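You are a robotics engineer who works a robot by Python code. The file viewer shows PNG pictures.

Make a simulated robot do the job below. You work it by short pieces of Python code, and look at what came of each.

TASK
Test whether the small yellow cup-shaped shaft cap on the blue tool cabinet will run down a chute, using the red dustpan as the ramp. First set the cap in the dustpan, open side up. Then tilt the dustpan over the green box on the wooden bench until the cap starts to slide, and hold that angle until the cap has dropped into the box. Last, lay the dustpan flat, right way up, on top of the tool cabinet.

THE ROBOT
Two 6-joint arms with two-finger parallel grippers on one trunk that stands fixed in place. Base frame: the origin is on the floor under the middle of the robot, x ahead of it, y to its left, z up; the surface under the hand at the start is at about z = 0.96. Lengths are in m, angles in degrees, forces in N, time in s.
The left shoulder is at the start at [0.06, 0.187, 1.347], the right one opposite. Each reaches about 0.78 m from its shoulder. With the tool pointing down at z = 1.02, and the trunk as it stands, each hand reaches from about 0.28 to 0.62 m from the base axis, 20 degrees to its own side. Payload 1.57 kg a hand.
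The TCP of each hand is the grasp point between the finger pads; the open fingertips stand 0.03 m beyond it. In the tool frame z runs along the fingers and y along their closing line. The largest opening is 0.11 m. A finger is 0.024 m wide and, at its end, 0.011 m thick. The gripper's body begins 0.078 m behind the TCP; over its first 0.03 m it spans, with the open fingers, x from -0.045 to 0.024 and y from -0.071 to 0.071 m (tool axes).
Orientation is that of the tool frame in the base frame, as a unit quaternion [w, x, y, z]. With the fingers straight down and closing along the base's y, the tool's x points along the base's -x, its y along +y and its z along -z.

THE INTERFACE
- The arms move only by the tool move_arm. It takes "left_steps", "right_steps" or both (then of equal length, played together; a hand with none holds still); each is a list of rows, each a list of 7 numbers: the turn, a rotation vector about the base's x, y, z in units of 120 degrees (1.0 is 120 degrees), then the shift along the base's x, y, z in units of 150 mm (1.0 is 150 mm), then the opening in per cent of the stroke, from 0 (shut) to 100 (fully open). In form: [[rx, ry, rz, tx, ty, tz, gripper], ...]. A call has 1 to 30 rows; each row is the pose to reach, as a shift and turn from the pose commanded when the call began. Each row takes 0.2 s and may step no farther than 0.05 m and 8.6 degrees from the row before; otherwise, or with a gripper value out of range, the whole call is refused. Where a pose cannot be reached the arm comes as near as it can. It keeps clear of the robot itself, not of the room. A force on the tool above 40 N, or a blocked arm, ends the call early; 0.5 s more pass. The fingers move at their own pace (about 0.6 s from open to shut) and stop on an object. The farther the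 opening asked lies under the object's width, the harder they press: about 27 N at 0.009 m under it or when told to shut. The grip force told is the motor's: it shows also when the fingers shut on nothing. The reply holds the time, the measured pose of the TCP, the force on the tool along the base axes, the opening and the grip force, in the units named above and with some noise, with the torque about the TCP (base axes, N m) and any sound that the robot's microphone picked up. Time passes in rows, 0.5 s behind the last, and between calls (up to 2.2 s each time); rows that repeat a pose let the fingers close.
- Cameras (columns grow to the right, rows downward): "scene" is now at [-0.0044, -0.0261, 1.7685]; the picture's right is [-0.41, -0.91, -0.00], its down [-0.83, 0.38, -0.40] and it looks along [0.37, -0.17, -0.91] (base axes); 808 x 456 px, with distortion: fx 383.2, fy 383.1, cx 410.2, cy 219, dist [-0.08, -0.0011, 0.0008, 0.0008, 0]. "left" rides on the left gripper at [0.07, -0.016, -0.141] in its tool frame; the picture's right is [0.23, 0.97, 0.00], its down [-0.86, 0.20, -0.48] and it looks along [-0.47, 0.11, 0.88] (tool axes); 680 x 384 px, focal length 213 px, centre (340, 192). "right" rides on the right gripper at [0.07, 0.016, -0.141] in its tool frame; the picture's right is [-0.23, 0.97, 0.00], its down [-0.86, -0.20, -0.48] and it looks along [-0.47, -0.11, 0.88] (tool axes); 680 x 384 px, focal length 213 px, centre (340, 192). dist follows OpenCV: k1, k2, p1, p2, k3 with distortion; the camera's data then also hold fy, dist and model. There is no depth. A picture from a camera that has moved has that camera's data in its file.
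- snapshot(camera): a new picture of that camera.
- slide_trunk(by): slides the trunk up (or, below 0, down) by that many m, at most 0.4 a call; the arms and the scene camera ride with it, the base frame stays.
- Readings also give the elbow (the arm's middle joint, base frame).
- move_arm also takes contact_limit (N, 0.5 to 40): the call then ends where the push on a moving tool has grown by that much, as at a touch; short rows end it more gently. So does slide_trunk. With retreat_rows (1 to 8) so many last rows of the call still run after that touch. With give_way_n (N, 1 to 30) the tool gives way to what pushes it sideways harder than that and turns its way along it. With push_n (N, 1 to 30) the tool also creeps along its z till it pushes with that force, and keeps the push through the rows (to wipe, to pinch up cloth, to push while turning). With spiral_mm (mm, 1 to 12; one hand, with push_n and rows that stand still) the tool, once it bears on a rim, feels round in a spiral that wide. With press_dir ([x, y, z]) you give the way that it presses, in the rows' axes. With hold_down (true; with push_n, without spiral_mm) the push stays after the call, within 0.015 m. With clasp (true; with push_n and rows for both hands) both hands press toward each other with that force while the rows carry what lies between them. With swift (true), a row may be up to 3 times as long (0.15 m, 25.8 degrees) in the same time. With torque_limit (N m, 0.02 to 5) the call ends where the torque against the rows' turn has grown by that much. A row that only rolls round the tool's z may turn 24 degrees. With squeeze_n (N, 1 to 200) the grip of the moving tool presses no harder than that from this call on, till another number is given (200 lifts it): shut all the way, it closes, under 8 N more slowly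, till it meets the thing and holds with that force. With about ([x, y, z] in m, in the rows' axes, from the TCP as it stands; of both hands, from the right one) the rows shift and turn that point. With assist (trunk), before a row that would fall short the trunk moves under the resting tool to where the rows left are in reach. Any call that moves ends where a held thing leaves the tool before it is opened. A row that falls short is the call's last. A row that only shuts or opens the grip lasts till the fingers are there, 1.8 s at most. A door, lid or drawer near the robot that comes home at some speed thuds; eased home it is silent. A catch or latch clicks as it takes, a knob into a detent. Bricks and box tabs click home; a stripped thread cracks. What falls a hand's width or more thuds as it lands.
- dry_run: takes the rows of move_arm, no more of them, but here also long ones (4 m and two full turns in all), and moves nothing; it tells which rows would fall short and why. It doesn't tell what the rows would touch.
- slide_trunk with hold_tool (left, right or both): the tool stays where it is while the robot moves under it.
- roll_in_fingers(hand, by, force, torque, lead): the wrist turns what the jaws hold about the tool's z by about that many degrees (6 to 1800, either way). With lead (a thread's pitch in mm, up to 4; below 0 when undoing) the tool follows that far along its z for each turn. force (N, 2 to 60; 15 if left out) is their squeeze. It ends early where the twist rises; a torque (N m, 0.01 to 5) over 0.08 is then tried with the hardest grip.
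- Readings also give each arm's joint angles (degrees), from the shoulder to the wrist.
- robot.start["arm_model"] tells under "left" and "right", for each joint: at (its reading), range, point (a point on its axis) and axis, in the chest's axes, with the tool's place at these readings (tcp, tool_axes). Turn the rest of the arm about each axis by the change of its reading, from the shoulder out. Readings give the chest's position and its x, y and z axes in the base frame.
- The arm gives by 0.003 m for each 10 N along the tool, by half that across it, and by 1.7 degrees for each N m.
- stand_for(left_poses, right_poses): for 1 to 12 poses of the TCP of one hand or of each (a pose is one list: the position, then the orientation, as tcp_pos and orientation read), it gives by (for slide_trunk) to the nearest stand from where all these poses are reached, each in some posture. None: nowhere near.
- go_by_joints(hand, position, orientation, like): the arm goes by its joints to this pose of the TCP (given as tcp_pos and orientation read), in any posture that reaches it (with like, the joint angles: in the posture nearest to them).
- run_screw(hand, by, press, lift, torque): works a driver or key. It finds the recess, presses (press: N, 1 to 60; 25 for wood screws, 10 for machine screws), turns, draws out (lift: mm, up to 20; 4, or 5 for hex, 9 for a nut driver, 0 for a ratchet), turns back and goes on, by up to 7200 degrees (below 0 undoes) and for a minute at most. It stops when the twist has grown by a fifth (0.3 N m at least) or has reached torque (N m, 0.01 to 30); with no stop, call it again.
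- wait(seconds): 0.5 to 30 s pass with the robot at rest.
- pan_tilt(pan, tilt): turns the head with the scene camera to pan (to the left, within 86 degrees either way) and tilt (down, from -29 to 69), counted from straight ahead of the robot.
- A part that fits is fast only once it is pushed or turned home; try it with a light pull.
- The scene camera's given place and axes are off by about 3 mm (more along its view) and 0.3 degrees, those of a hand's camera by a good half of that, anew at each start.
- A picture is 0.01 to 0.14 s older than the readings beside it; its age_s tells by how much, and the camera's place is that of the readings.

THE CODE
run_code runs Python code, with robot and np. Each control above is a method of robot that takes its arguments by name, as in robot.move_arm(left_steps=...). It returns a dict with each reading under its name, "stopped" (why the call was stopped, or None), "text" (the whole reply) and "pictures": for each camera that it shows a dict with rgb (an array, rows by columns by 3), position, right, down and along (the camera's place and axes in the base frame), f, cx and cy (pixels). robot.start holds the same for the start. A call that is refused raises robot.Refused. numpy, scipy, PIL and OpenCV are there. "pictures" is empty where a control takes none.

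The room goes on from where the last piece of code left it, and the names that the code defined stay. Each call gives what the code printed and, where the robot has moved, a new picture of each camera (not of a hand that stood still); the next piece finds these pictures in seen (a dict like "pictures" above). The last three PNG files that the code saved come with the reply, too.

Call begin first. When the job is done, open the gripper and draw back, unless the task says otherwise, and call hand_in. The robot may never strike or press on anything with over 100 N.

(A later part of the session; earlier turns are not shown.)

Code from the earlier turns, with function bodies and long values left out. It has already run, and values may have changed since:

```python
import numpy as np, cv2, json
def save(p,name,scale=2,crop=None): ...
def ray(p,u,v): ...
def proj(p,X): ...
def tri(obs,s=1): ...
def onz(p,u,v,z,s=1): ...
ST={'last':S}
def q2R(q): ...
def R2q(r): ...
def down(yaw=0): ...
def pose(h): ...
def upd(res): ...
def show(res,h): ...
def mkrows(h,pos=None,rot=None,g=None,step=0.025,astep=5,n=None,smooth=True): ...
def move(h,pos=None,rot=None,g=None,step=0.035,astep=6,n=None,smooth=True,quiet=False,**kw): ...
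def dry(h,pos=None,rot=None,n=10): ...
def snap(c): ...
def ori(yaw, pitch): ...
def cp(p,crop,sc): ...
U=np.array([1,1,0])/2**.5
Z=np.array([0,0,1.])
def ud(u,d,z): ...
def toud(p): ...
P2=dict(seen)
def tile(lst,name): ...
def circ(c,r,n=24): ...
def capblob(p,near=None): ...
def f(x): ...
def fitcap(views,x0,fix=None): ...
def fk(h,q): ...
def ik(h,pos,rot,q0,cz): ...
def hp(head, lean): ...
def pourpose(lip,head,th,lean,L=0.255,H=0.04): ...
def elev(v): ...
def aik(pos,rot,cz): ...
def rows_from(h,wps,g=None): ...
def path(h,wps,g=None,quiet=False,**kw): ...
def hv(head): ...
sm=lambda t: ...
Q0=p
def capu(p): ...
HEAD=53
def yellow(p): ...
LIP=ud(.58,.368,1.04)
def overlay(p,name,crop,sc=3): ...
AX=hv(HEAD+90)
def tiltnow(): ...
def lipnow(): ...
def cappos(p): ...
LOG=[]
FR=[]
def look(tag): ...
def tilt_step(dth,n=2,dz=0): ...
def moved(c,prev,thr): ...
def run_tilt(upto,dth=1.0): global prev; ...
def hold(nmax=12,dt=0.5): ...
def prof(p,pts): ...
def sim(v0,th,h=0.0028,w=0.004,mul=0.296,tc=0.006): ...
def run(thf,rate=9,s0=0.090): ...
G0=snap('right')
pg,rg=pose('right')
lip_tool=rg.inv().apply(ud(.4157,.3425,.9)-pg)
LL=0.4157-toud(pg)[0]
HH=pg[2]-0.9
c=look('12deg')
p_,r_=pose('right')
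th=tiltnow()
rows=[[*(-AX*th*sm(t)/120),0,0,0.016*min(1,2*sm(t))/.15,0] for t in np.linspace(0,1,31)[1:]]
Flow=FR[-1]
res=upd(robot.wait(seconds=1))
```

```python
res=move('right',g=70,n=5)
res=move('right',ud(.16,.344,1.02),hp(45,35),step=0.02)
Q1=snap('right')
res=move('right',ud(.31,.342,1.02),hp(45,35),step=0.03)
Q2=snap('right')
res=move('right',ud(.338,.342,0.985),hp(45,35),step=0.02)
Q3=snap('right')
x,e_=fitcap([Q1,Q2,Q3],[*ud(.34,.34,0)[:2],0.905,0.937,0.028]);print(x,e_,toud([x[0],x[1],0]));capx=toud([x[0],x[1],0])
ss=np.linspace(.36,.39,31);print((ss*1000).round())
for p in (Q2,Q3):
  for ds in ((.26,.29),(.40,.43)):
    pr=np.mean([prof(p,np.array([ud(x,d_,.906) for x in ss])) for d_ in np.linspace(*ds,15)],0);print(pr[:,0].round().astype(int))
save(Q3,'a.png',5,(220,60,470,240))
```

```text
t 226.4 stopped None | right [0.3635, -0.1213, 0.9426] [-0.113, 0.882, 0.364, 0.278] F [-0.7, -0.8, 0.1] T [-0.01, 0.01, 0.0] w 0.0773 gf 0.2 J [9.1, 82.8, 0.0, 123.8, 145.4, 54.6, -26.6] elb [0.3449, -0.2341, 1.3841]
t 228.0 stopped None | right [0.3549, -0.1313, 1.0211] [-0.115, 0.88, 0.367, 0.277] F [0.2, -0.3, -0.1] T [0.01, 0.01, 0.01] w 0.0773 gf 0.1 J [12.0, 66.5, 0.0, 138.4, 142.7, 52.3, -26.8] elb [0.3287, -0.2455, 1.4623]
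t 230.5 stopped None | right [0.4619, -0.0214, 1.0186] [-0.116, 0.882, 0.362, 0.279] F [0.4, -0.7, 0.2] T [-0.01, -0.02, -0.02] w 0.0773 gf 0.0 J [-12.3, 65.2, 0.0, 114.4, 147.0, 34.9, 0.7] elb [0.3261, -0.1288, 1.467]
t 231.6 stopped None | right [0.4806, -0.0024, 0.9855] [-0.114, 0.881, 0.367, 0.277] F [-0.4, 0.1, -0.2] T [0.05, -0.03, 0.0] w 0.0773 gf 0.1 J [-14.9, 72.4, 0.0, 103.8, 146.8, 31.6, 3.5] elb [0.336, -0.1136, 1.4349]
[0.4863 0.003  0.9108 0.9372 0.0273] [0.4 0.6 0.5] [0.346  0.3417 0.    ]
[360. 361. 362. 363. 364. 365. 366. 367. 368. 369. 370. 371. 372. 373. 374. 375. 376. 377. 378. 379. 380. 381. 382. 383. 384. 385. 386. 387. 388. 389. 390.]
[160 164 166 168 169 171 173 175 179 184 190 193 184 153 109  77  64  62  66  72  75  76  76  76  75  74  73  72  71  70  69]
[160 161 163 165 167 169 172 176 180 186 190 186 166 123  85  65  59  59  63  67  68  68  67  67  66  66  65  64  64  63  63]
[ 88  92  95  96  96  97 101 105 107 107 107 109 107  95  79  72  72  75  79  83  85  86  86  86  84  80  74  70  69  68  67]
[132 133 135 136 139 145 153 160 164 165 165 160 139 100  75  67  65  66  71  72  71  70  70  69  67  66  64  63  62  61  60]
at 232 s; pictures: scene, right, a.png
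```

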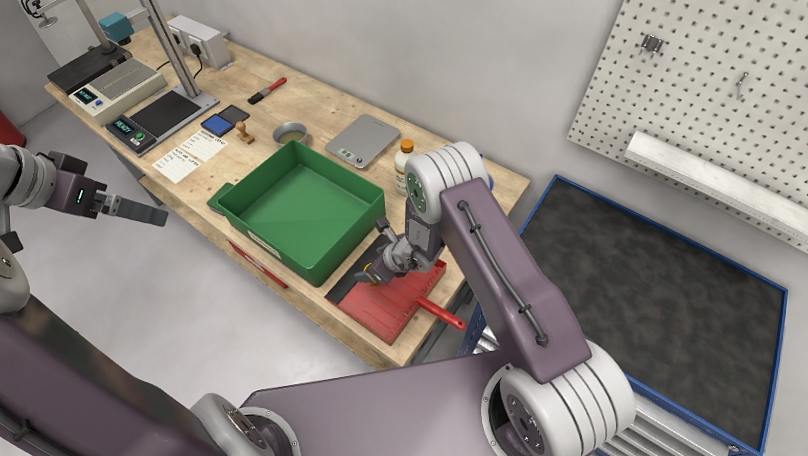

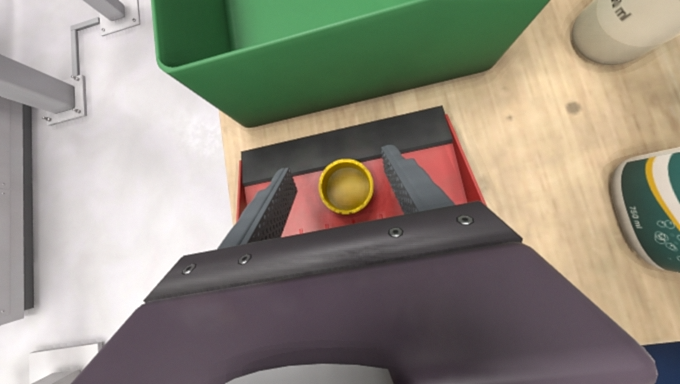

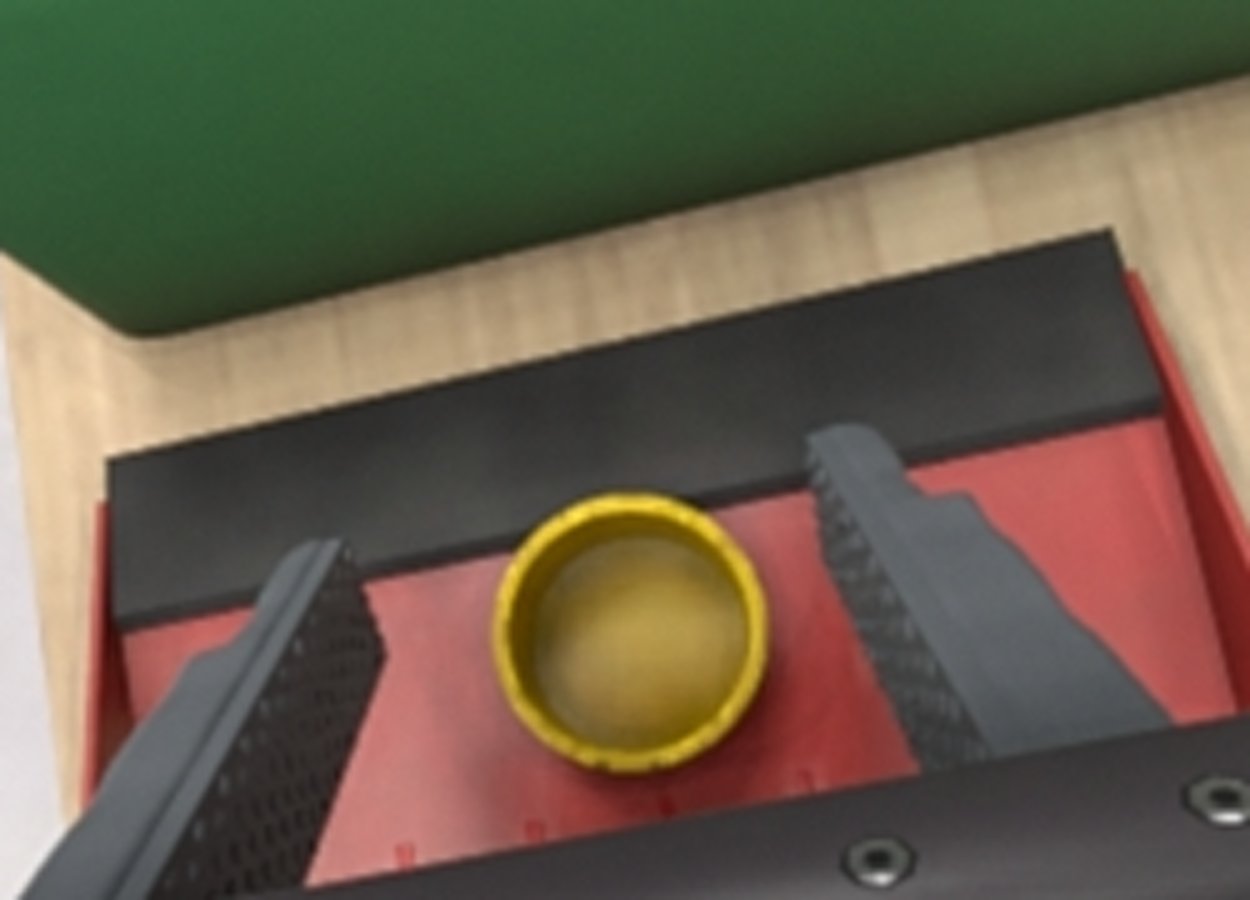

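```python
res=move('right',ud(.336,.342,0.941),hp(45,35),step=0.008,contact_limit=3)
res=move('right',g=0,n=7,squeeze_n=12)
pc,rc=pose('right');print(toud(pc))
res=move('right',pc+[0,0,0.07],rc,step=0.015)
res=move('right',pc+U*0.014+[0,0,0.016],rc,step=0.012)
res=move('right',pc+U*0.014+[0,0,-0.003],rc,n=14,smooth=False,contact_limit=2)
print(toud(pose('right')[0]))
res=move('right',g=70,n=6)
res=move('right',pose('right')[0]+[0,0,0.045],hp(45,35),step=0.012)
Q3=snap('right')
res=move('right',ud(.30,.342,1.01),hp(45,35),step=0.02);Q2=snap('right')
res=move('right',ud(.165,.343,1.01),hp(45,35),g=50,step=0.025);Q1=snap('right')
x,e_=fitcap([Q1,Q2,Q3],[*ud(.36,.34,0)[:2],0.905,0.937,0.028]);print(x,e_,toud([x[0],x[1],0]))
save(Q3,'a.png',5,(220,60,470,240));save(Q1,'b.png',4,(180,0,500,260))
```

```text
t 234.1 stopped None | right [0.4791, -0.005, 0.9406] [-0.114, 0.881, 0.367, 0.277] F [-0.7, 0.6, -0.7] T [-0.01, 0.01, 0.01] w 0.0773 gf 0.0 J [-14.6, 81.1, 0.0, 96.8, 148.0, 33.1, 1.7] elb [0.3378, -0.1158, 1.3907]
t 236.8 stopped None | right [0.4793, -0.0049, 0.9416] [-0.117, 0.88, 0.366, 0.28] F [0.3, -0.1, 2.9] T [0.01, 0.02, -0.04] w 0.0532 gf 10.4 J [-14.4, 81.2, 0.0, 96.8, 147.5, 33.7, 2.0] elb [0.3403, -0.1194, 1.3909]
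[0.3355 0.3424 0.9416]
t 238.9 stopped None | right [0.4795, -0.005, 1.0118] [-0.118, 0.88, 0.366, 0.28] F [-0.6, 0.7, -0.3] T [-0.04, -0.02, 0.02] w 0.0532 gf 10.7 J [-14.3, 67.6, 0.0, 108.0, 145.3, 31.6, 4.5] elb [0.3286, -0.1181, 1.4582]
t 240.5 stopped None | right [0.4883, 0.0038, 0.9562] [-0.118, 0.88, 0.366, 0.28] F [-0.6, -0.1, -1.0] T [-0.01, -0.01, 0.0] w 0.0532 gf 10.9 J [-15.5, 78.5, 0.0, 96.7, 146.3, 31.3, 4.8] elb [0.3367, -0.1093, 1.4067]
t 243.4 stopped stopped in row 12 (right hand): the force on the tool changed by as much as was asked; the commanded pose now lies on the row's line, as far along as the tool got | right [0.4894, 0.0054, 0.9441] [-0.113, 0.881, 0.367, 0.277] F [-0.9, 0.1, -0.3] T [-0.01, -0.02, 0.0] w 0.0532 gf 10.5 J [-15.9, 80.8, 0.0, 94.0, 146.7, 30.4, 4.7] elb [0.3341, -0.1092, 1.3944]
   >> stopped in row 12 (right hand): the force on the tool changed by as much as was asked; the commanded pose now lies on the row's line, as far along as the tool got
[0.3499 0.3422 0.9441]
t 244.9 stopped None | right [0.4893, 0.0055, 0.9442] [-0.113, 0.881, 0.367, 0.276] F [-0.1, 0.7, 0.5] T [0.01, 0.02, 0.0] w 0.0768 gf 0.1 J [-15.9, 80.8, 0.0, 94.0, 146.7, 30.3, 4.8] elb [0.3341, -0.1092, 1.3944]
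t 246.4 stopped None | right [0.4888, 0.0072, 0.9895] [-0.113, 0.881, 0.362, 0.282] F [0.9, -0.6, 0.0] T [0.02, -0.02, 0.0] w 0.0768 gf 0.1 J [-16.1, 72.1, 0.0, 102.2, 147.4, 30.4, 4.8] elb [0.3273, -0.1086, 1.4371]
t 247.8 stopped None | right [0.4546, -0.031, 1.0102] [-0.116, 0.881, 0.365, 0.278] F [0.6, 0.3, 0.1] T [0.0, -0.02, -0.01] w 0.0768 gf 0.1 J [-10.7, 66.6, 0.0, 115.2, 146.8, 36.6, -1.5] elb [0.3286, -0.1352, 1.462]
t 250.2 stopped None | right [0.3592, -0.1264, 1.0115] [-0.117, 0.883, 0.364, 0.273] F [0.2, 0.1, 0.2] T [0.02, 0.0, 0.02] w 0.0551 gf 0.0 J [10.8, 68.4, 0.0, 136.0, 142.9, 51.9, -25.3] elb [0.3347, -0.2392, 1.4553]
[0.4944 0.0139 0.9148 0.9387 0.0277] [0.8 0.6 0.4] [0.3594 0.3398 0.    ]
at 250 s; pictures: scene, right, a.png, b.png
```

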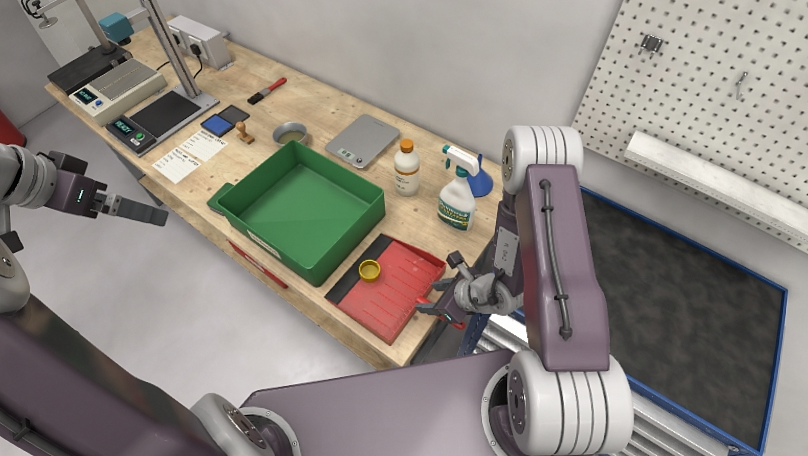

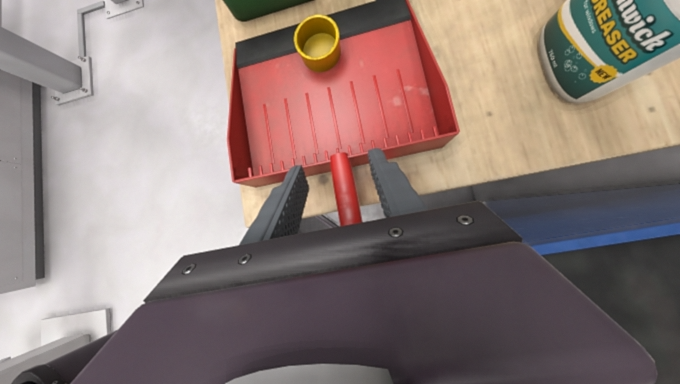

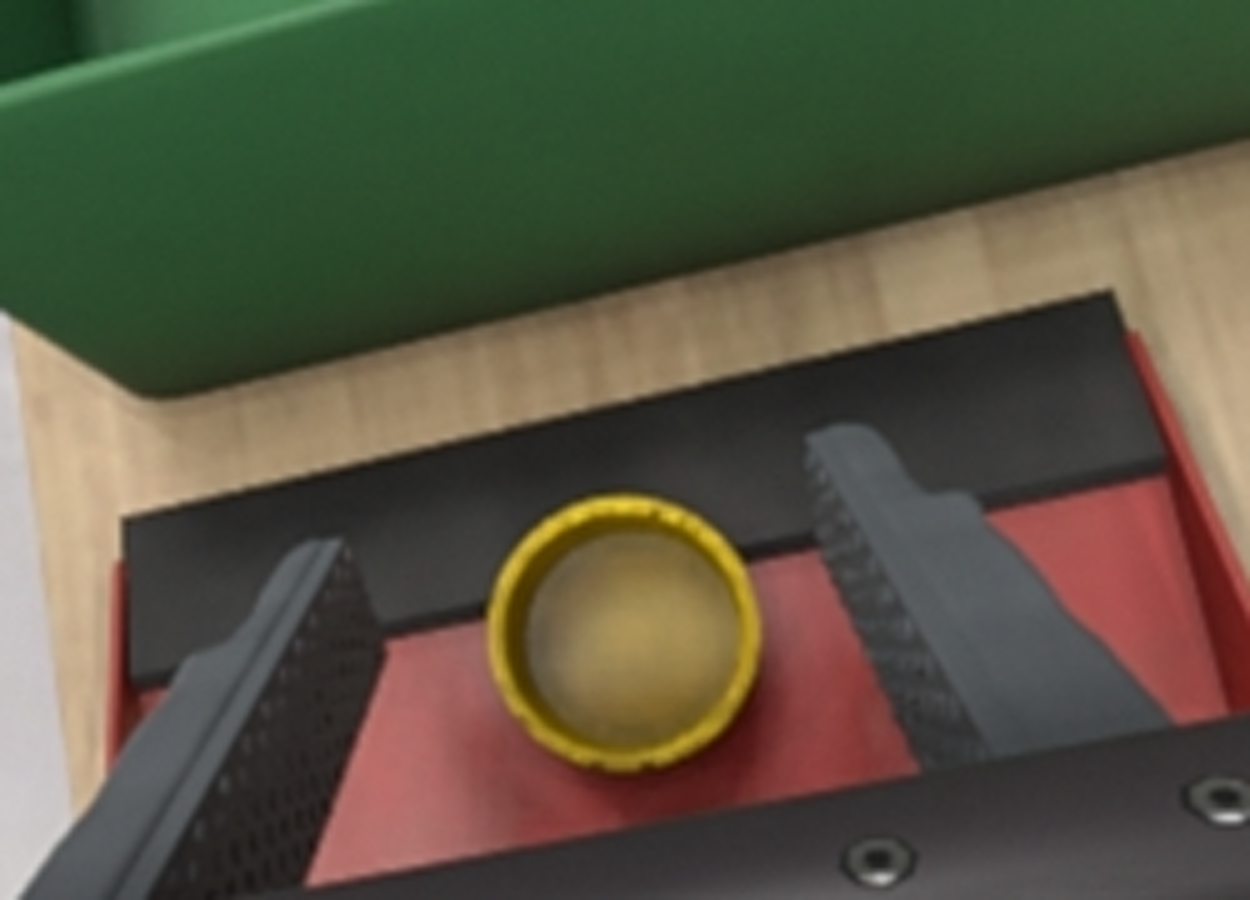

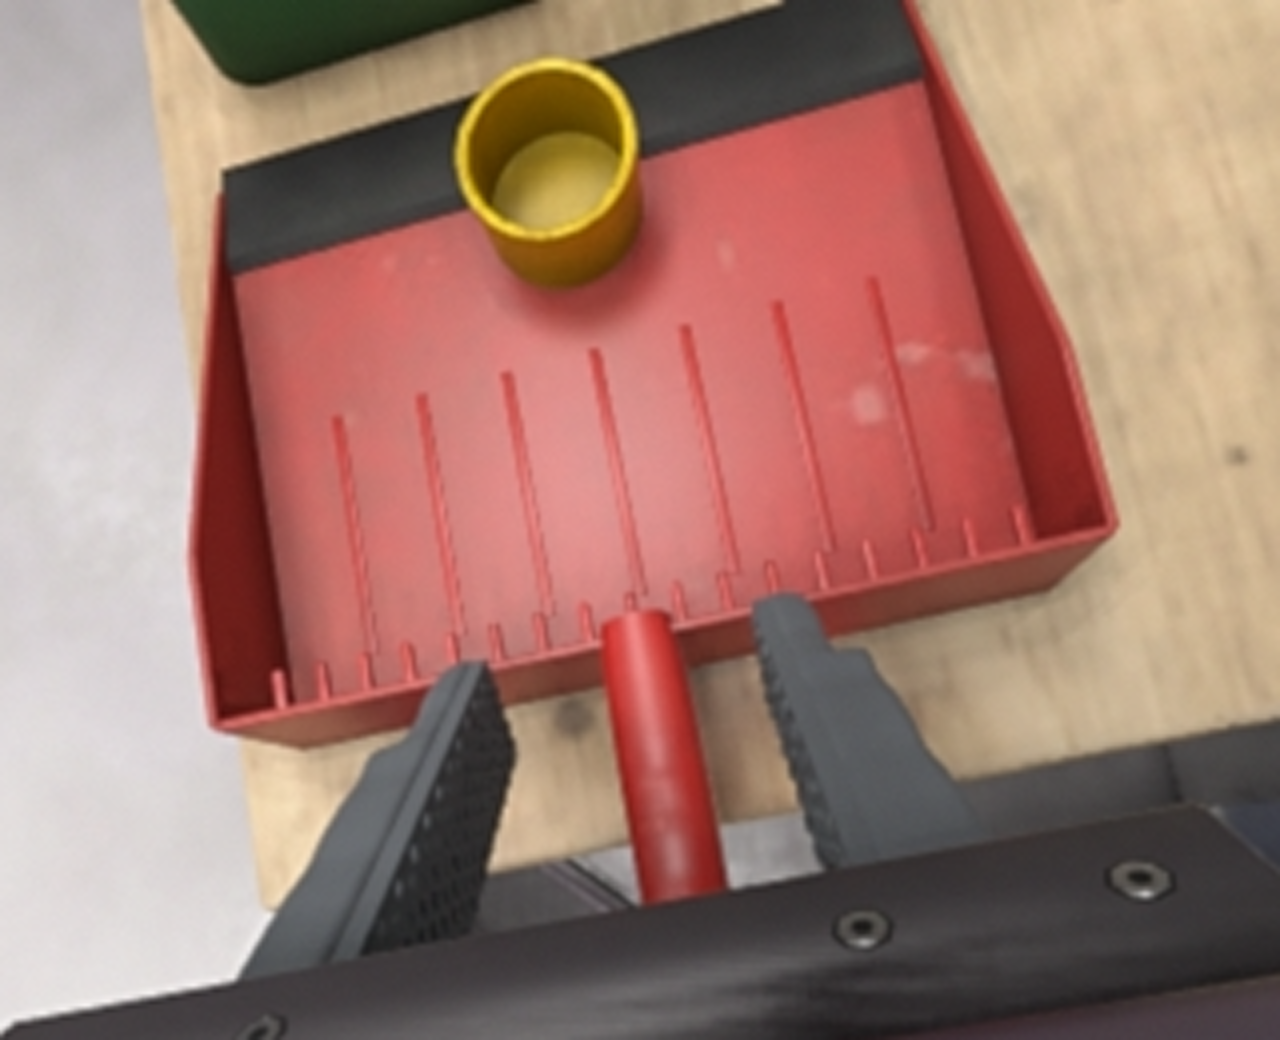

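```python
root=toud(onz(*cp(Q1,(180,0),4)(637,613),0.9505));print(root, toud(onz(*cp(Q0,(180,0),4)(625,592),0.9505)))
res=move('right',ud(.174,.343,.949),hp(45,35),step=0.008,contact_limit=3)
assert res['stopped'] is None
res=move('right',g=0,n=6,squeeze_n=200)
res=upd(robot.wait(seconds=1));show(res,'right')
G0=snap('right');pg,rg=pose('right');print(toud(pg),np.degrees((rg*hp(45,35).inv()).as_rotvec()))
lip_tool=rg.inv().apply(ud(.4165,.3425,.9)-pg);n_tool=rg.inv().apply(Z);f_tool=rg.inv().apply(U)
LL=0.4165-toud(pg)[0];HH=pg[2]-0.9;print(LL,HH)
look('grip')
res=move('right',pg+[0,0,0.02],n=8);look('up1')
res=upd(robot.wait(seconds=1.5));show(res,'right');look('up1')
tile([(G0,(180,0,500,240),2),(FR[-1],(180,0,500,240),2)],'a.png')
```

```text
[0.2094 0.3419 0.9505] [0.2059 0.3422 0.9505]
t 253.7 stopped None | right [0.3665, -0.1191, 0.9485] [-0.113, 0.88, 0.367, 0.28] F [-0.1, 0.2, 1.2] T [0.02, -0.05, -0.03] w 0.0551 gf 0.1 J [8.5, 81.7, 0.0, 124.3, 145.5, 54.5, -26.2] elb [0.342, -0.2295, 1.3888]
t 255.2 stopped None | right [0.3661, -0.1195, 0.9487] [-0.115, 0.881, 0.365, 0.28] F [-0.7, -0.6, 2.7] T [0.18, -0.14, -0.07] w 0.0218 gf 27.1 J [8.8, 81.7, 0.0, 124.2, 145.0, 54.2, -25.9] elb [0.3467, -0.2314, 1.3881]
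t 256.2 stopped None | right [0.366, -0.1194, 0.9487] [-0.116, 0.88, 0.366, 0.279] F [-0.6, 0.1, 1.5] T [-0.25, -0.08, -0.12] w 0.0218 gf 26.5 J [8.8, 81.7, 0.0, 124.2, 144.9, 54.2, -25.9] elb [0.3467, -0.2314, 1.3881]
[0.1744 0.3432 0.9487] [ 0.12495225 -0.13009795  0.16451058]
0.24209999999999998 0.048699999999999966
grip (256.2, -0.0, (nan, np.float64(365.7), 1886)) [0.4165 0.3425 0.9   ] 1.5
t 258.2 stopped None | right [0.3646, -0.1198, 0.967] [-0.115, 0.88, 0.365, 0.281] F [0.1, 0.1, -3.5] T [-0.22, 0.2, -0.04] w 0.0218 gf 27.5 J [8.7, 77.8, 0.0, 128.0, 144.9, 54.1, -25.9] elb [0.3409, -0.2329, 1.4061]
up1 (258.2, -0.17, (nan, np.float64(365.7), 1887)) [0.4154 0.3426 0.919 ] -3.5
t 259.7 stopped None | right [0.3646, -0.1199, 0.9669] [-0.115, 0.88, 0.365, 0.281] F [-0.1, -0.4, -3.0] T [-0.21, 0.14, -0.01] w 0.0218 gf 26.7 J [8.7, 77.8, 0.0, 128.0, 144.9, 54.1, -25.9] elb [0.3409, -0.2329, 1.4061]
up1 (259.7, -0.17, (nan, np.float64(365.7), 1887)) [0.4153 0.3427 0.9189] -3.0
at 260 s; pictures: scene, right, a.png
```

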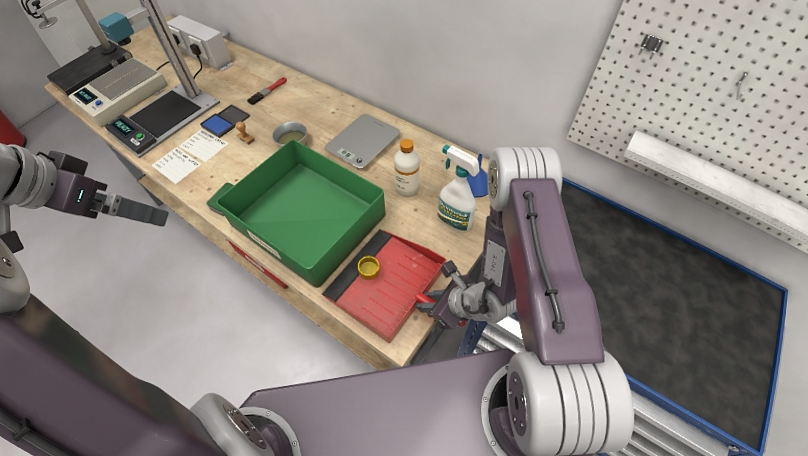

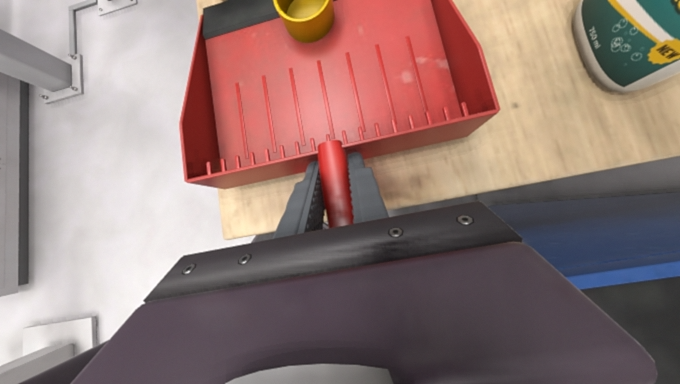

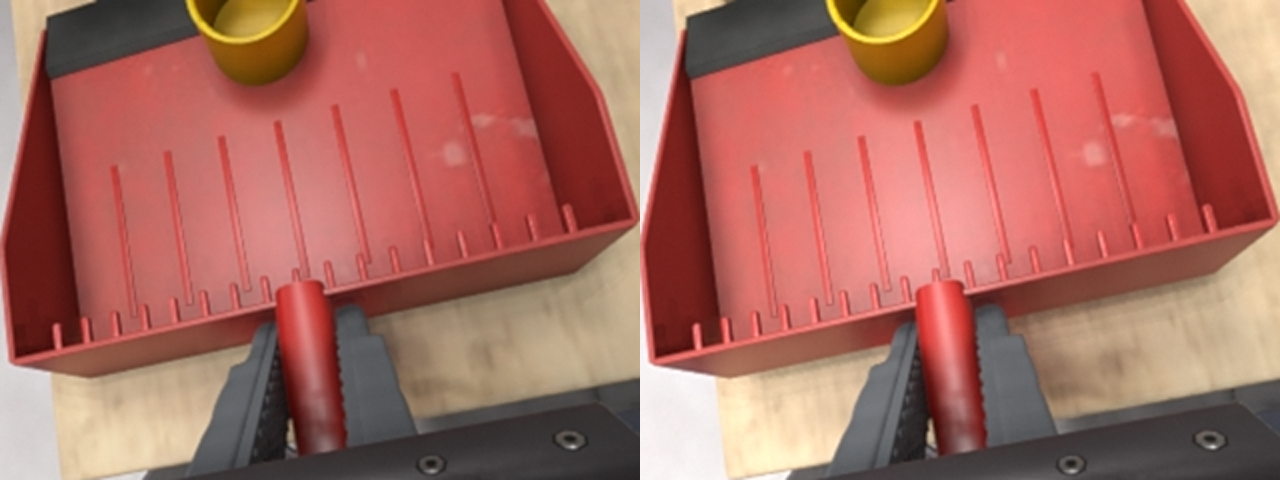

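```python
def ridgey(p):
    col=p['rgb'][10:70,225:250,0].astype(float);t=(col[:8].mean()+col[-8:].mean())/2
    return round(float(((col<t).sum(0)).mean()+10),2)
print(ridgey(G0))
res=move('right',ud(.175,.343,1.096),hp(45,35),step=0.01);look('up');print(ridgey(FR[-1]))
LIP=ud(.575,.368,1.04)
res=move('right',*pourpose(LIP,HEAD,0,35,LL,HH),n=28);look('over');print(ridgey(FR[-1]))
p_,r_=pose('right')
rows=[[*(AX*14*sm(t)/120),0,0,-0.010*sm(t)/.15,0] for t in np.linspace(0,1,29)[1:]]
res=upd(robot.move_arm(right_steps=[[float(x) for x in r] for r in rows],about=[float(x) for x in r_.apply(lip_tool)]));show(res,'right')
res=upd(robot.wait(seconds=1));c=look('14deg');print(ridgey(FR[-1]))
```

```text
30.32
t 264.5 stopped None | right [0.3672, -0.1172, 1.0968] [-0.114, 0.88, 0.366, 0.28] F [1.3, 0.6, -2.6] T [-0.19, 0.16, -0.02] w 0.0218 gf 27.2 J [8.2, 47.5, 0.0, 145.6, 138.6, 44.3, -15.4] elb [0.2915, -0.2212, 1.5484]
up (264.5, -0.02, (nan, np.float64(365.7), 1891)) [0.4189 0.3423 1.0482] -2.6
30.36
t 270.2 stopped None | right [0.5217, -0.0469, 1.088] [-0.134, 0.853, 0.427, 0.268] F [0.0, -0.1, -3.2] T [-0.23, 0.15, 0.0] w 0.0218 gf 27.7 J [-4.4, 56.1, 0.0, 103.0, 97.9, 25.7, 38.2] elb [0.3132, -0.168, 1.5126]
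over (270.2, 0.3, (nan, np.float64(364.4), 1932)) [0.5751 0.3676 1.038 ] -3.2
30.4
t 275.9 stopped None | right [0.532, -0.0318, 1.1351] [-0.083, 0.879, 0.439, 0.163] F [0.6, 0.7, -2.6] T [-0.2, 0.14, 0.03] w 0.0218 gf 27.0 J [-11.3, 50.5, 0.0, 90.1, 32.2, 27.1, 111.0] elb [0.2961, -0.1383, 1.5355]
14deg (276.9, 14.09, (nan, np.float64(366.6), 1851)) [0.5742 0.367  1.0289] -2.7
30.36
at 277 s; pictures: scene, right
```

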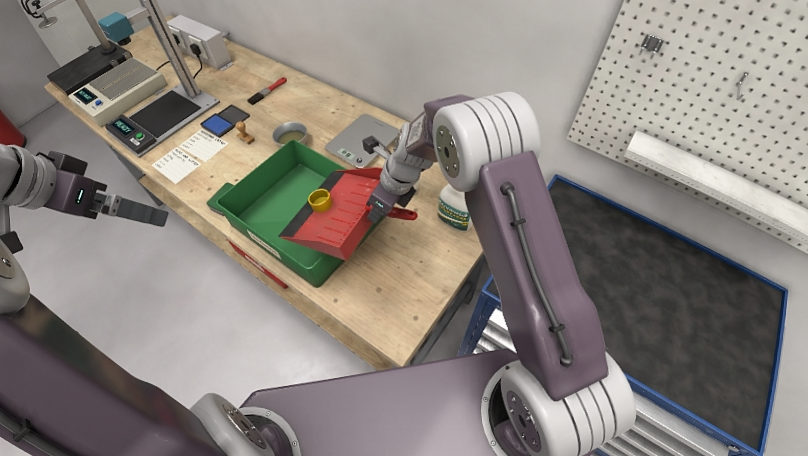

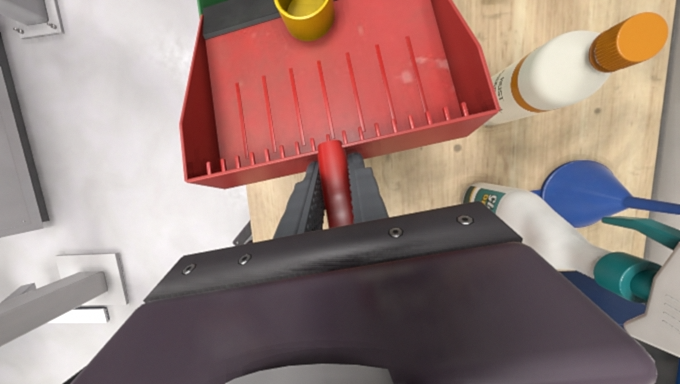

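```python
SC=[]
while tiltnow()<23:
    b0=LOG[-1][2]
    res=tilt_step(1.4,n=3);c=look('tilt');SC.append(snap('scene'))
    res=upd(robot.wait(seconds=0.6))
    if any(k in res['text'].lower() for k in ('sound','thud','heard')): show(res,'right')
    c2=look('hold');SC.append(snap('scene'))
    if c is None or c2 is None or c2[1]-c[1]>1.5 or c2[1]-b0[1]>4:
        hold(nmax=30);break
save(snap('left'),'b.png',4,(120,20,430,230))
tile([(x,(210,130,400,290),2) for x in SC[-4:]],'a.png')
```

```text
tilt (277.8, 15.93, (nan, np.float64(367.6), 1808)) [0.5747 0.3697 1.0275] -3.0
hold (278.4, 15.77, (nan, np.float64(367.8), 1805)) [0.575  0.3688 1.0279] -3.9
tilt (279.6, 17.17, (nan, np.float64(367.9), 1735)) [0.5743 0.3673 1.0292] -2.2
hold (280.2, 17.38, (nan, np.float64(367.9), 1743)) [0.5744 0.368  1.0279] -3.1
tilt (281.0, 18.73, (nan, np.float64(368.9), 1721)) [0.574  0.3671 1.0283] -2.8
hold (281.6, 18.67, (nan, np.float64(369.0), 1724)) [0.5741 0.3669 1.0283] -2.2
tilt (282.8, 20.17, (nan, np.float64(371.2), 1629)) [0.5745 0.369  1.029 ] -1.7
hold (283.4, 20.02, (nan, np.float64(398.1), 533)) [0.5747 0.3675 1.0287] -3.1
t 283.9 stopped None | right [0.5402, -0.0224, 1.1571] [-0.061, 0.887, 0.442, 0.117] F [-0.1, 0.0, -2.0] T [-0.18, 0.13, -0.03] w 0.0218 gf 27.1 J [-14.4, 51.1, 0.0, 80.2, 15.7, 37.8, 129.9] elb [0.2951, -0.1263, 1.5331]
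   >> heard: thud
hold (283.9, 20.02, None) [0.5748 0.3678 1.0285] -2.0
hold (284.4, 20.02, None) [0.5749 0.3677 1.0286] -3.7
hold (285.0, 20.02, None) [0.5748 0.3678 1.0286] -2.2
hold (285.5, 20.02, None) [0.5748 0.3677 1.0286] -3.0
at 286 s; pictures: scene, right, b.png, a.png
```

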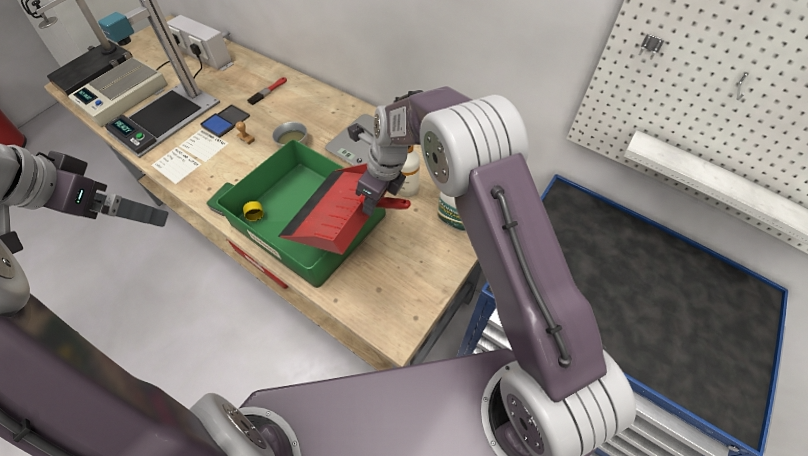

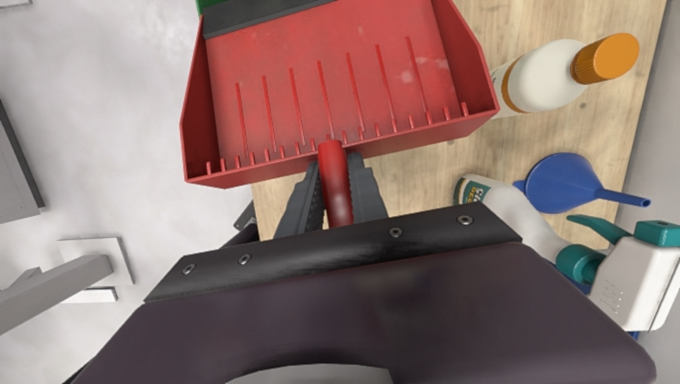

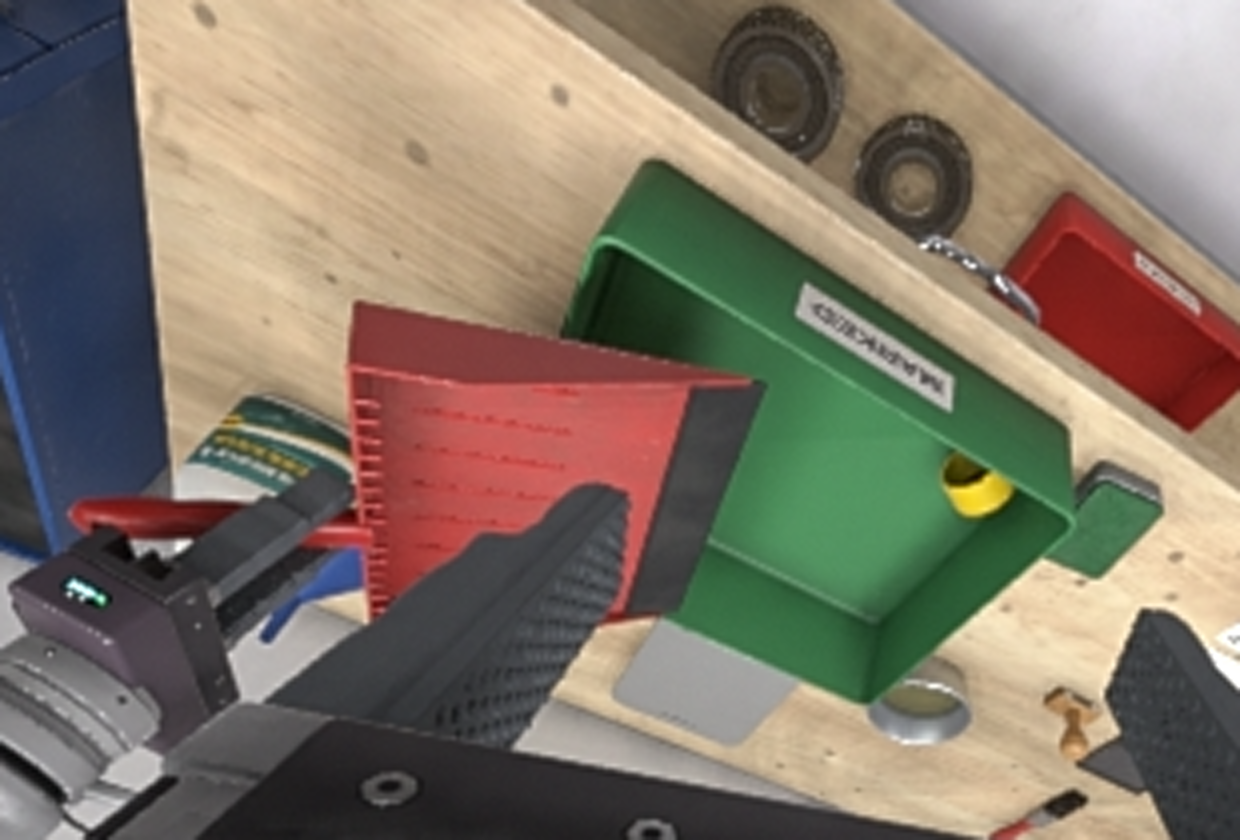

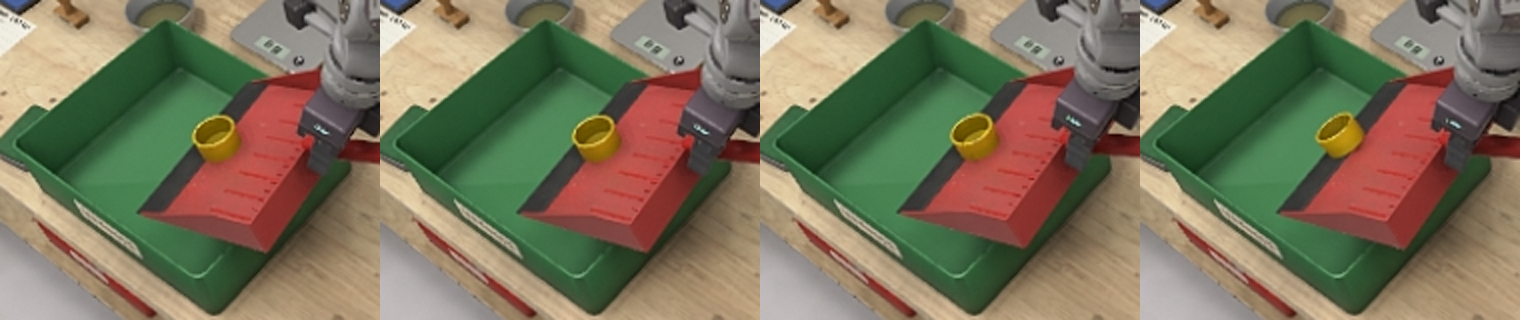

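```python
res=upd(robot.wait(seconds=1.5))
p_,r_=pose('right');th=tiltnow()
rows=[[*(-AX*th*sm(t)/120),0,0,0.03*min(1,2*sm(t))/.15,0] for t in np.linspace(0,1,21)[1:]]
res=upd(robot.move_arm(right_steps=[[float(x) for x in r] for r in rows],about=[float(x) for x in r_.apply(lip_tool)]));show(res,'right')
sc=snap('scene');print(ridgey(snap('right')))
for uv in [(556,176),(785,290),(480,292),(762,452)]: print(uv,toud(onz(sc,*uv,0.965)))
for uv in [(560,168),(795,277),(485,287)]: print(uv,toud(onz(P2['scene'],*uv,0.965)))
cz=ST['last']['chest position'][2]
WP=[(ud(.17,.37,1.11),45),(ud(.08,.41,1.11),45),(ud(-.07,.42,1.11),45),(ud(-.18,.50,1.10),35),(ud(-.29,.60,1.07),20),(ud(-.29,.60,1.01),20)]
for p_,h_ in WP: print(toud(p_),aik(p_,hp(h_,35),cz))
print(robot.dry_run(right_steps=rows_from('right',[(p_,hp(h_,35)) for p_,h_ in WP]))['text'])
```

```text
t 291.3 stopped None | right [0.5213, -0.0471, 1.1072] [-0.135, 0.853, 0.428, 0.268] F [-0.2, 0.3, -2.9] T [-0.22, 0.15, 0.02] w 0.0218 gf 27.4 J [-4.2, 52.8, 0.0, 104.0, 93.0, 25.7, 43.3] elb [0.3082, -0.167, 1.5245]
32.16
(556, 176) [0.0763 0.8814 0.965 ]
(785, 290) [-0.5912  0.8828  0.965 ]
(480, 292) [0.0823 0.4257 0.965 ]
(762, 452) [-0.5972  0.4405  0.965 ]
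(560, 168) [0.0747 0.8847 0.965 ]
(795, 277) [-0.5926  0.9081  0.965 ]
(485, 287) [0.0748 0.4279 0.965 ]
[0.17 0.37 1.11] [ 13.  44. 142. 128.  38.  -8. 240.]
[0.08 0.41 1.11] [ 38.  44. 140. 103.  36.  -7. 248.]
[-0.07  0.42  1.11] [ 71.  45. 132.  60.  37.   5. 282.]
[-0.18  0.5   1.1 ] [ 82.  54. 103.  43.  49.  27. 386.]
[-0.29  0.6   1.07] [ 87.  76.  58.  38.  64.  51. 503.]
[-0.29  0.6   1.01] [ 87.  87.  47.  38.  63.  50. 520.]
every row is in reach
at 291 s; pictures: scene, right
```

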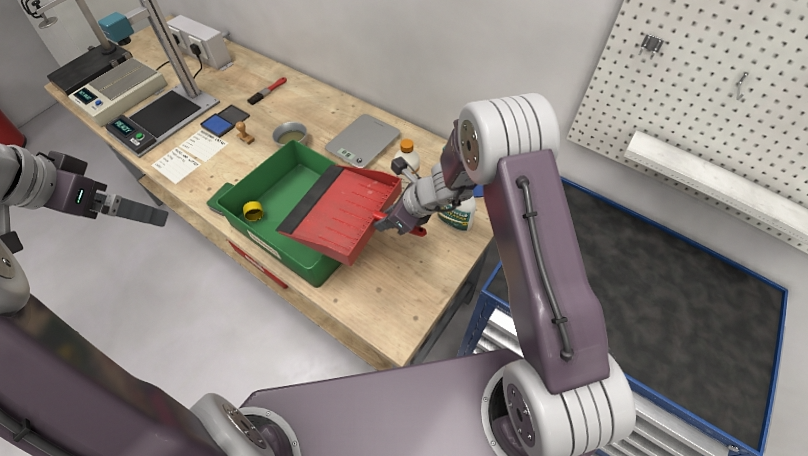

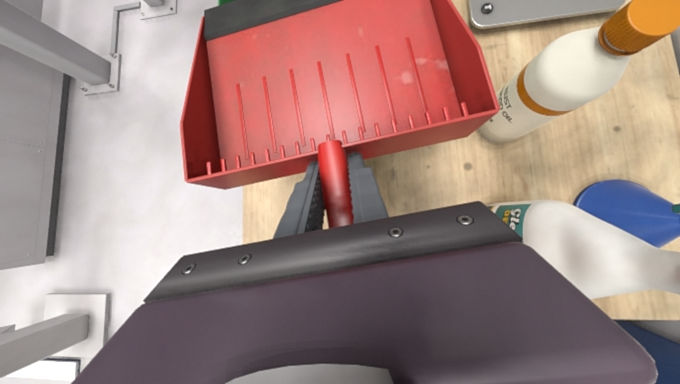

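```python
res=move('right',ud(.17,.37,1.11),hp(45,35),n=18)
res=move('right',ud(.08,.40,1.11),hp(45,35),n=14,quiet=True)
res=move('right',ud(-.09,.405,1.11),hp(45,35),n=18);A1=snap('right')
res=move('right',ud(-.19,.50,1.10),hp(38,35),n=14)
res=move('right',ud(-.27,.605,1.07),hp(28,35),n=14)
print(ridgey(snap('right')))
res=upd(robot.pan_tilt(pan=-45,tilt=58))
save(A1,'a.png',1)
```

```text
t 295.4 stopped None | right [0.3819, -0.1413, 1.1103] [-0.116, 0.881, 0.363, 0.28] F [-0.2, -0.9, -2.9] T [-0.19, 0.2, 0.0] w 0.0218 gf 27.1 J [13.6, 43.8, 0.0, 142.7, 128.7, 39.1, -8.9] elb [0.2744, -0.2409, 1.5618]
t 302.6 stopped None | right [0.2224, -0.3493, 1.1087] [-0.115, 0.882, 0.364, 0.277] F [0.5, 1.1, -2.3] T [-0.15, 0.18, -0.01] w 0.0218 gf 26.5 J [76.4, 44.6, 0.0, 133.2, 56.1, 36.2, 3.2] elb [0.1146, -0.4058, 1.5601]
t 306.5 stopped None | right [0.2198, -0.4884, 1.1008] [-0.097, 0.9, 0.314, 0.288] F [-0.6, 0.3, -2.6] T [-0.18, 0.2, -0.02] w 0.0218 gf 27.3 J [82.8, 55.1, 0.0, 100.3, 39.3, 51.6, 26.5] elb [0.0904, -0.4395, 1.5157]
t 309.6 stopped None | right [0.237, -0.6207, 1.0688] [-0.074, 0.925, 0.232, 0.291] F [-0.3, 0.1, -2.6] T [-0.07, 0.23, 0.0] w 0.0218 gf 26.9 J [83.8, 77.8, 0.0, 52.5, 34.8, 68.4, 49.5] elb [0.0917, -0.4708, 1.4077]
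32.8
at 311 s; pictures: scene, right, a.png
```

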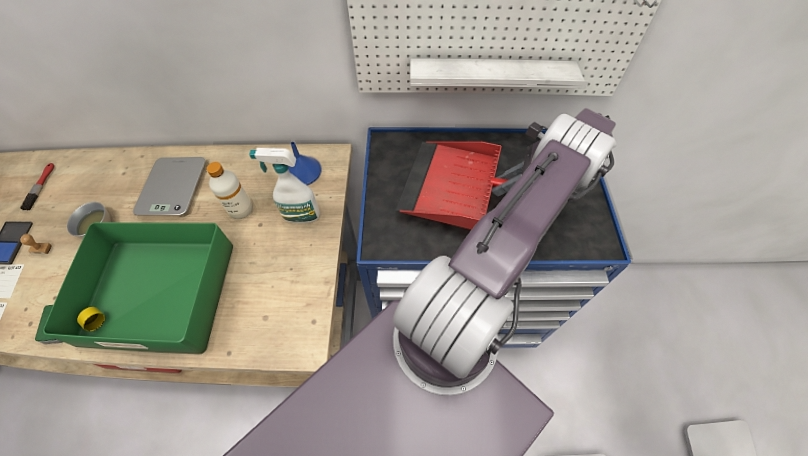

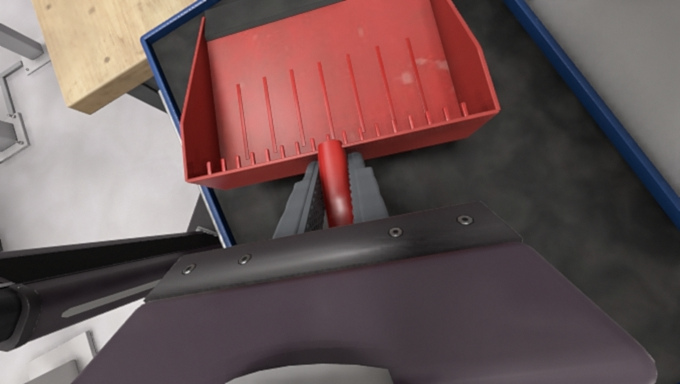

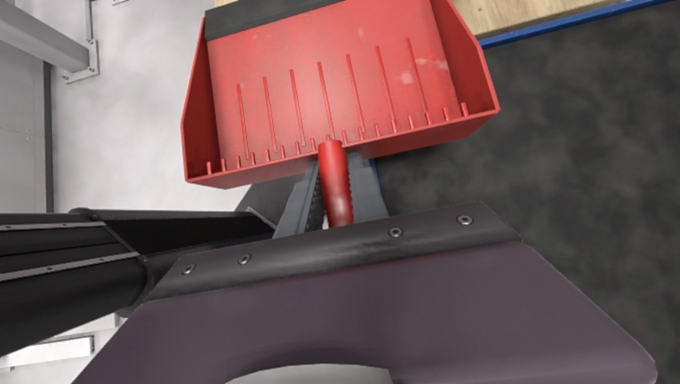

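```python
res=move('right',ud(-.27,.605,1.028),hp(28,36),step=0.012)
res=move('right',ud(-.27,.605,0.998),hp(28,36),n=20,smooth=False,contact_limit=3.5)
res=upd(robot.wait(seconds=1));show(res,'right');print(ridgey(snap('right')))
```

```text
t 312.8 stopped None | right [0.2374, -0.6154, 1.0312] [-0.075, 0.924, 0.229, 0.297] F [-0.6, -0.1, -2.8] T [-0.15, 0.21, 0.0] w 0.0218 gf 27.1 J [84.1, 84.6, 0.0, 47.6, 35.9, 67.4, 48.1] elb [0.091, -0.4755, 1.3726]
t 316.4 stopped stopped in row 16 (right hand): the force on the tool changed by as much as was asked; the commanded pose now lies on the row's line, as far along as the tool got | right [0.2361, -0.619, 1.0086] [-0.074, 0.923, 0.228, 0.3] F [-0.5, -0.5, -2.2] T [-0.19, 0.18, -0.01] w 0.0218 gf 26.8 J [84.3, 91.2, 0.0, 38.3, 35.5, 69.9, 49.5] elb [0.086, -0.4713, 1.3419]
   >> stopped in row 16 (right hand): the force on the tool changed by as much as was asked; the commanded pose now lies on the row's line, as far along as the tool got
t 317.4 stopped None | right [0.2366, -0.6183, 1.0076] [-0.075, 0.923, 0.229, 0.299] F [-0.1, -0.5, -2.0] T [-0.16, 0.18, 0.01] w 0.0218 gf 27.0 J [84.3, 90.7, 0.0, 39.5, 35.6, 69.3, 49.1] elb [0.0866, -0.4691, 1.3432]
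33.0
at 317 s; pictures: scene, right
```

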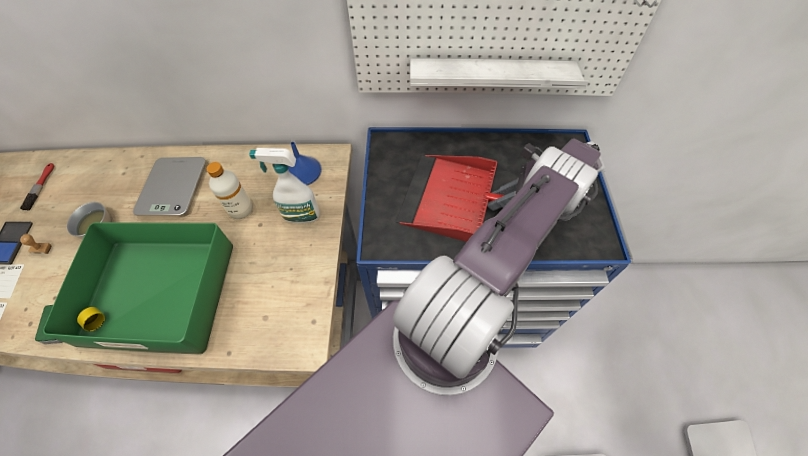

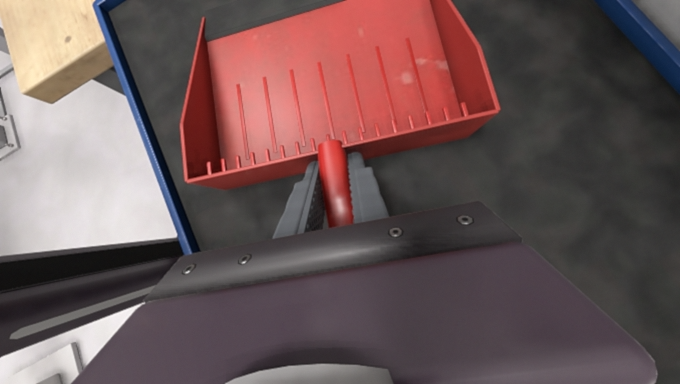

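```python
res=move('right',pose('right')[0]+[0,0,-0.0015],n=3,smooth=False,contact_limit=6)
res=upd(robot.wait(seconds=0.8));show(res,'right')
res=move('right',g=60,n=5)
res=move('right',pose('right')[0]+[0,0,0.08]-hv(28)*0.01,step=0.015)
E1=snap('right')
dry('right',ud(-.24,.50,1.22),hp(28,35))
res=move('right',ud(-.24,.50,1.22),hp(28,35),g=100,step=0.025)
res=upd(robot.wait(seconds=2))
E2=snap('right');E3=snap('scene')
save(E3,'a.png',2);save(E1,'b.png',2)
```

```text
t 318.3 stopped None | right [0.2365, -0.6185, 1.0075] [-0.075, 0.923, 0.228, 0.302] F [0.8, -0.5, 0.7] T [-0.15, 0.13, 0.03] w 0.0218 gf 26.5 J [84.4, 91.1, 0.0, 38.7, 35.7, 69.7, 49.3] elb [0.0893, -0.4724, 1.34]
t 319.1 stopped None | right [0.2365, -0.6185, 1.0075] [-0.075, 0.923, 0.228, 0.302] F [0.4, -0.4, 2.1] T [-0.14, 0.11, -0.01] w 0.0218 gf 27.0 J [84.4, 91.1, 0.0, 38.7, 35.7, 69.7, 49.2] elb [0.0893, -0.4724, 1.34]
t 320.5 stopped None | right [0.2355, -0.6191, 1.0079] [-0.075, 0.923, 0.228, 0.3] F [0.2, 0.0, 0.3] T [0.02, 0.02, 0.0] w 0.0663 gf 0.1 J [84.3, 91.2, 0.0, 38.8, 35.6, 69.5, 49.3] elb [0.0861, -0.4734, 1.3387]
t 322.8 stopped None | right [0.2284, -0.624, 1.0864] [-0.075, 0.923, 0.229, 0.301] F [-1.1, -0.1, 0.5] T [0.01, -0.02, 0.0] w 0.0663 gf 0.1 J [85.3, 76.3, 0.0, 52.3, 34.9, 71.1, 49.4] elb [0.0848, -0.4716, 1.4167]
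every row is in reach
t 325.9 stopped None | right [0.183, -0.5214, 1.2201] [-0.072, 0.925, 0.229, 0.295] F [0.8, -1.0, 0.2] T [-0.01, 0.04, 0.0] w 0.1098 gf 0.0 J [90.2, 38.6, 0.0, 98.9, 34.2, 65.2, 41.0] elb [0.0586, -0.3925, 1.5816]
at 328 s; pictures: scene, right, a.png, b.png
```

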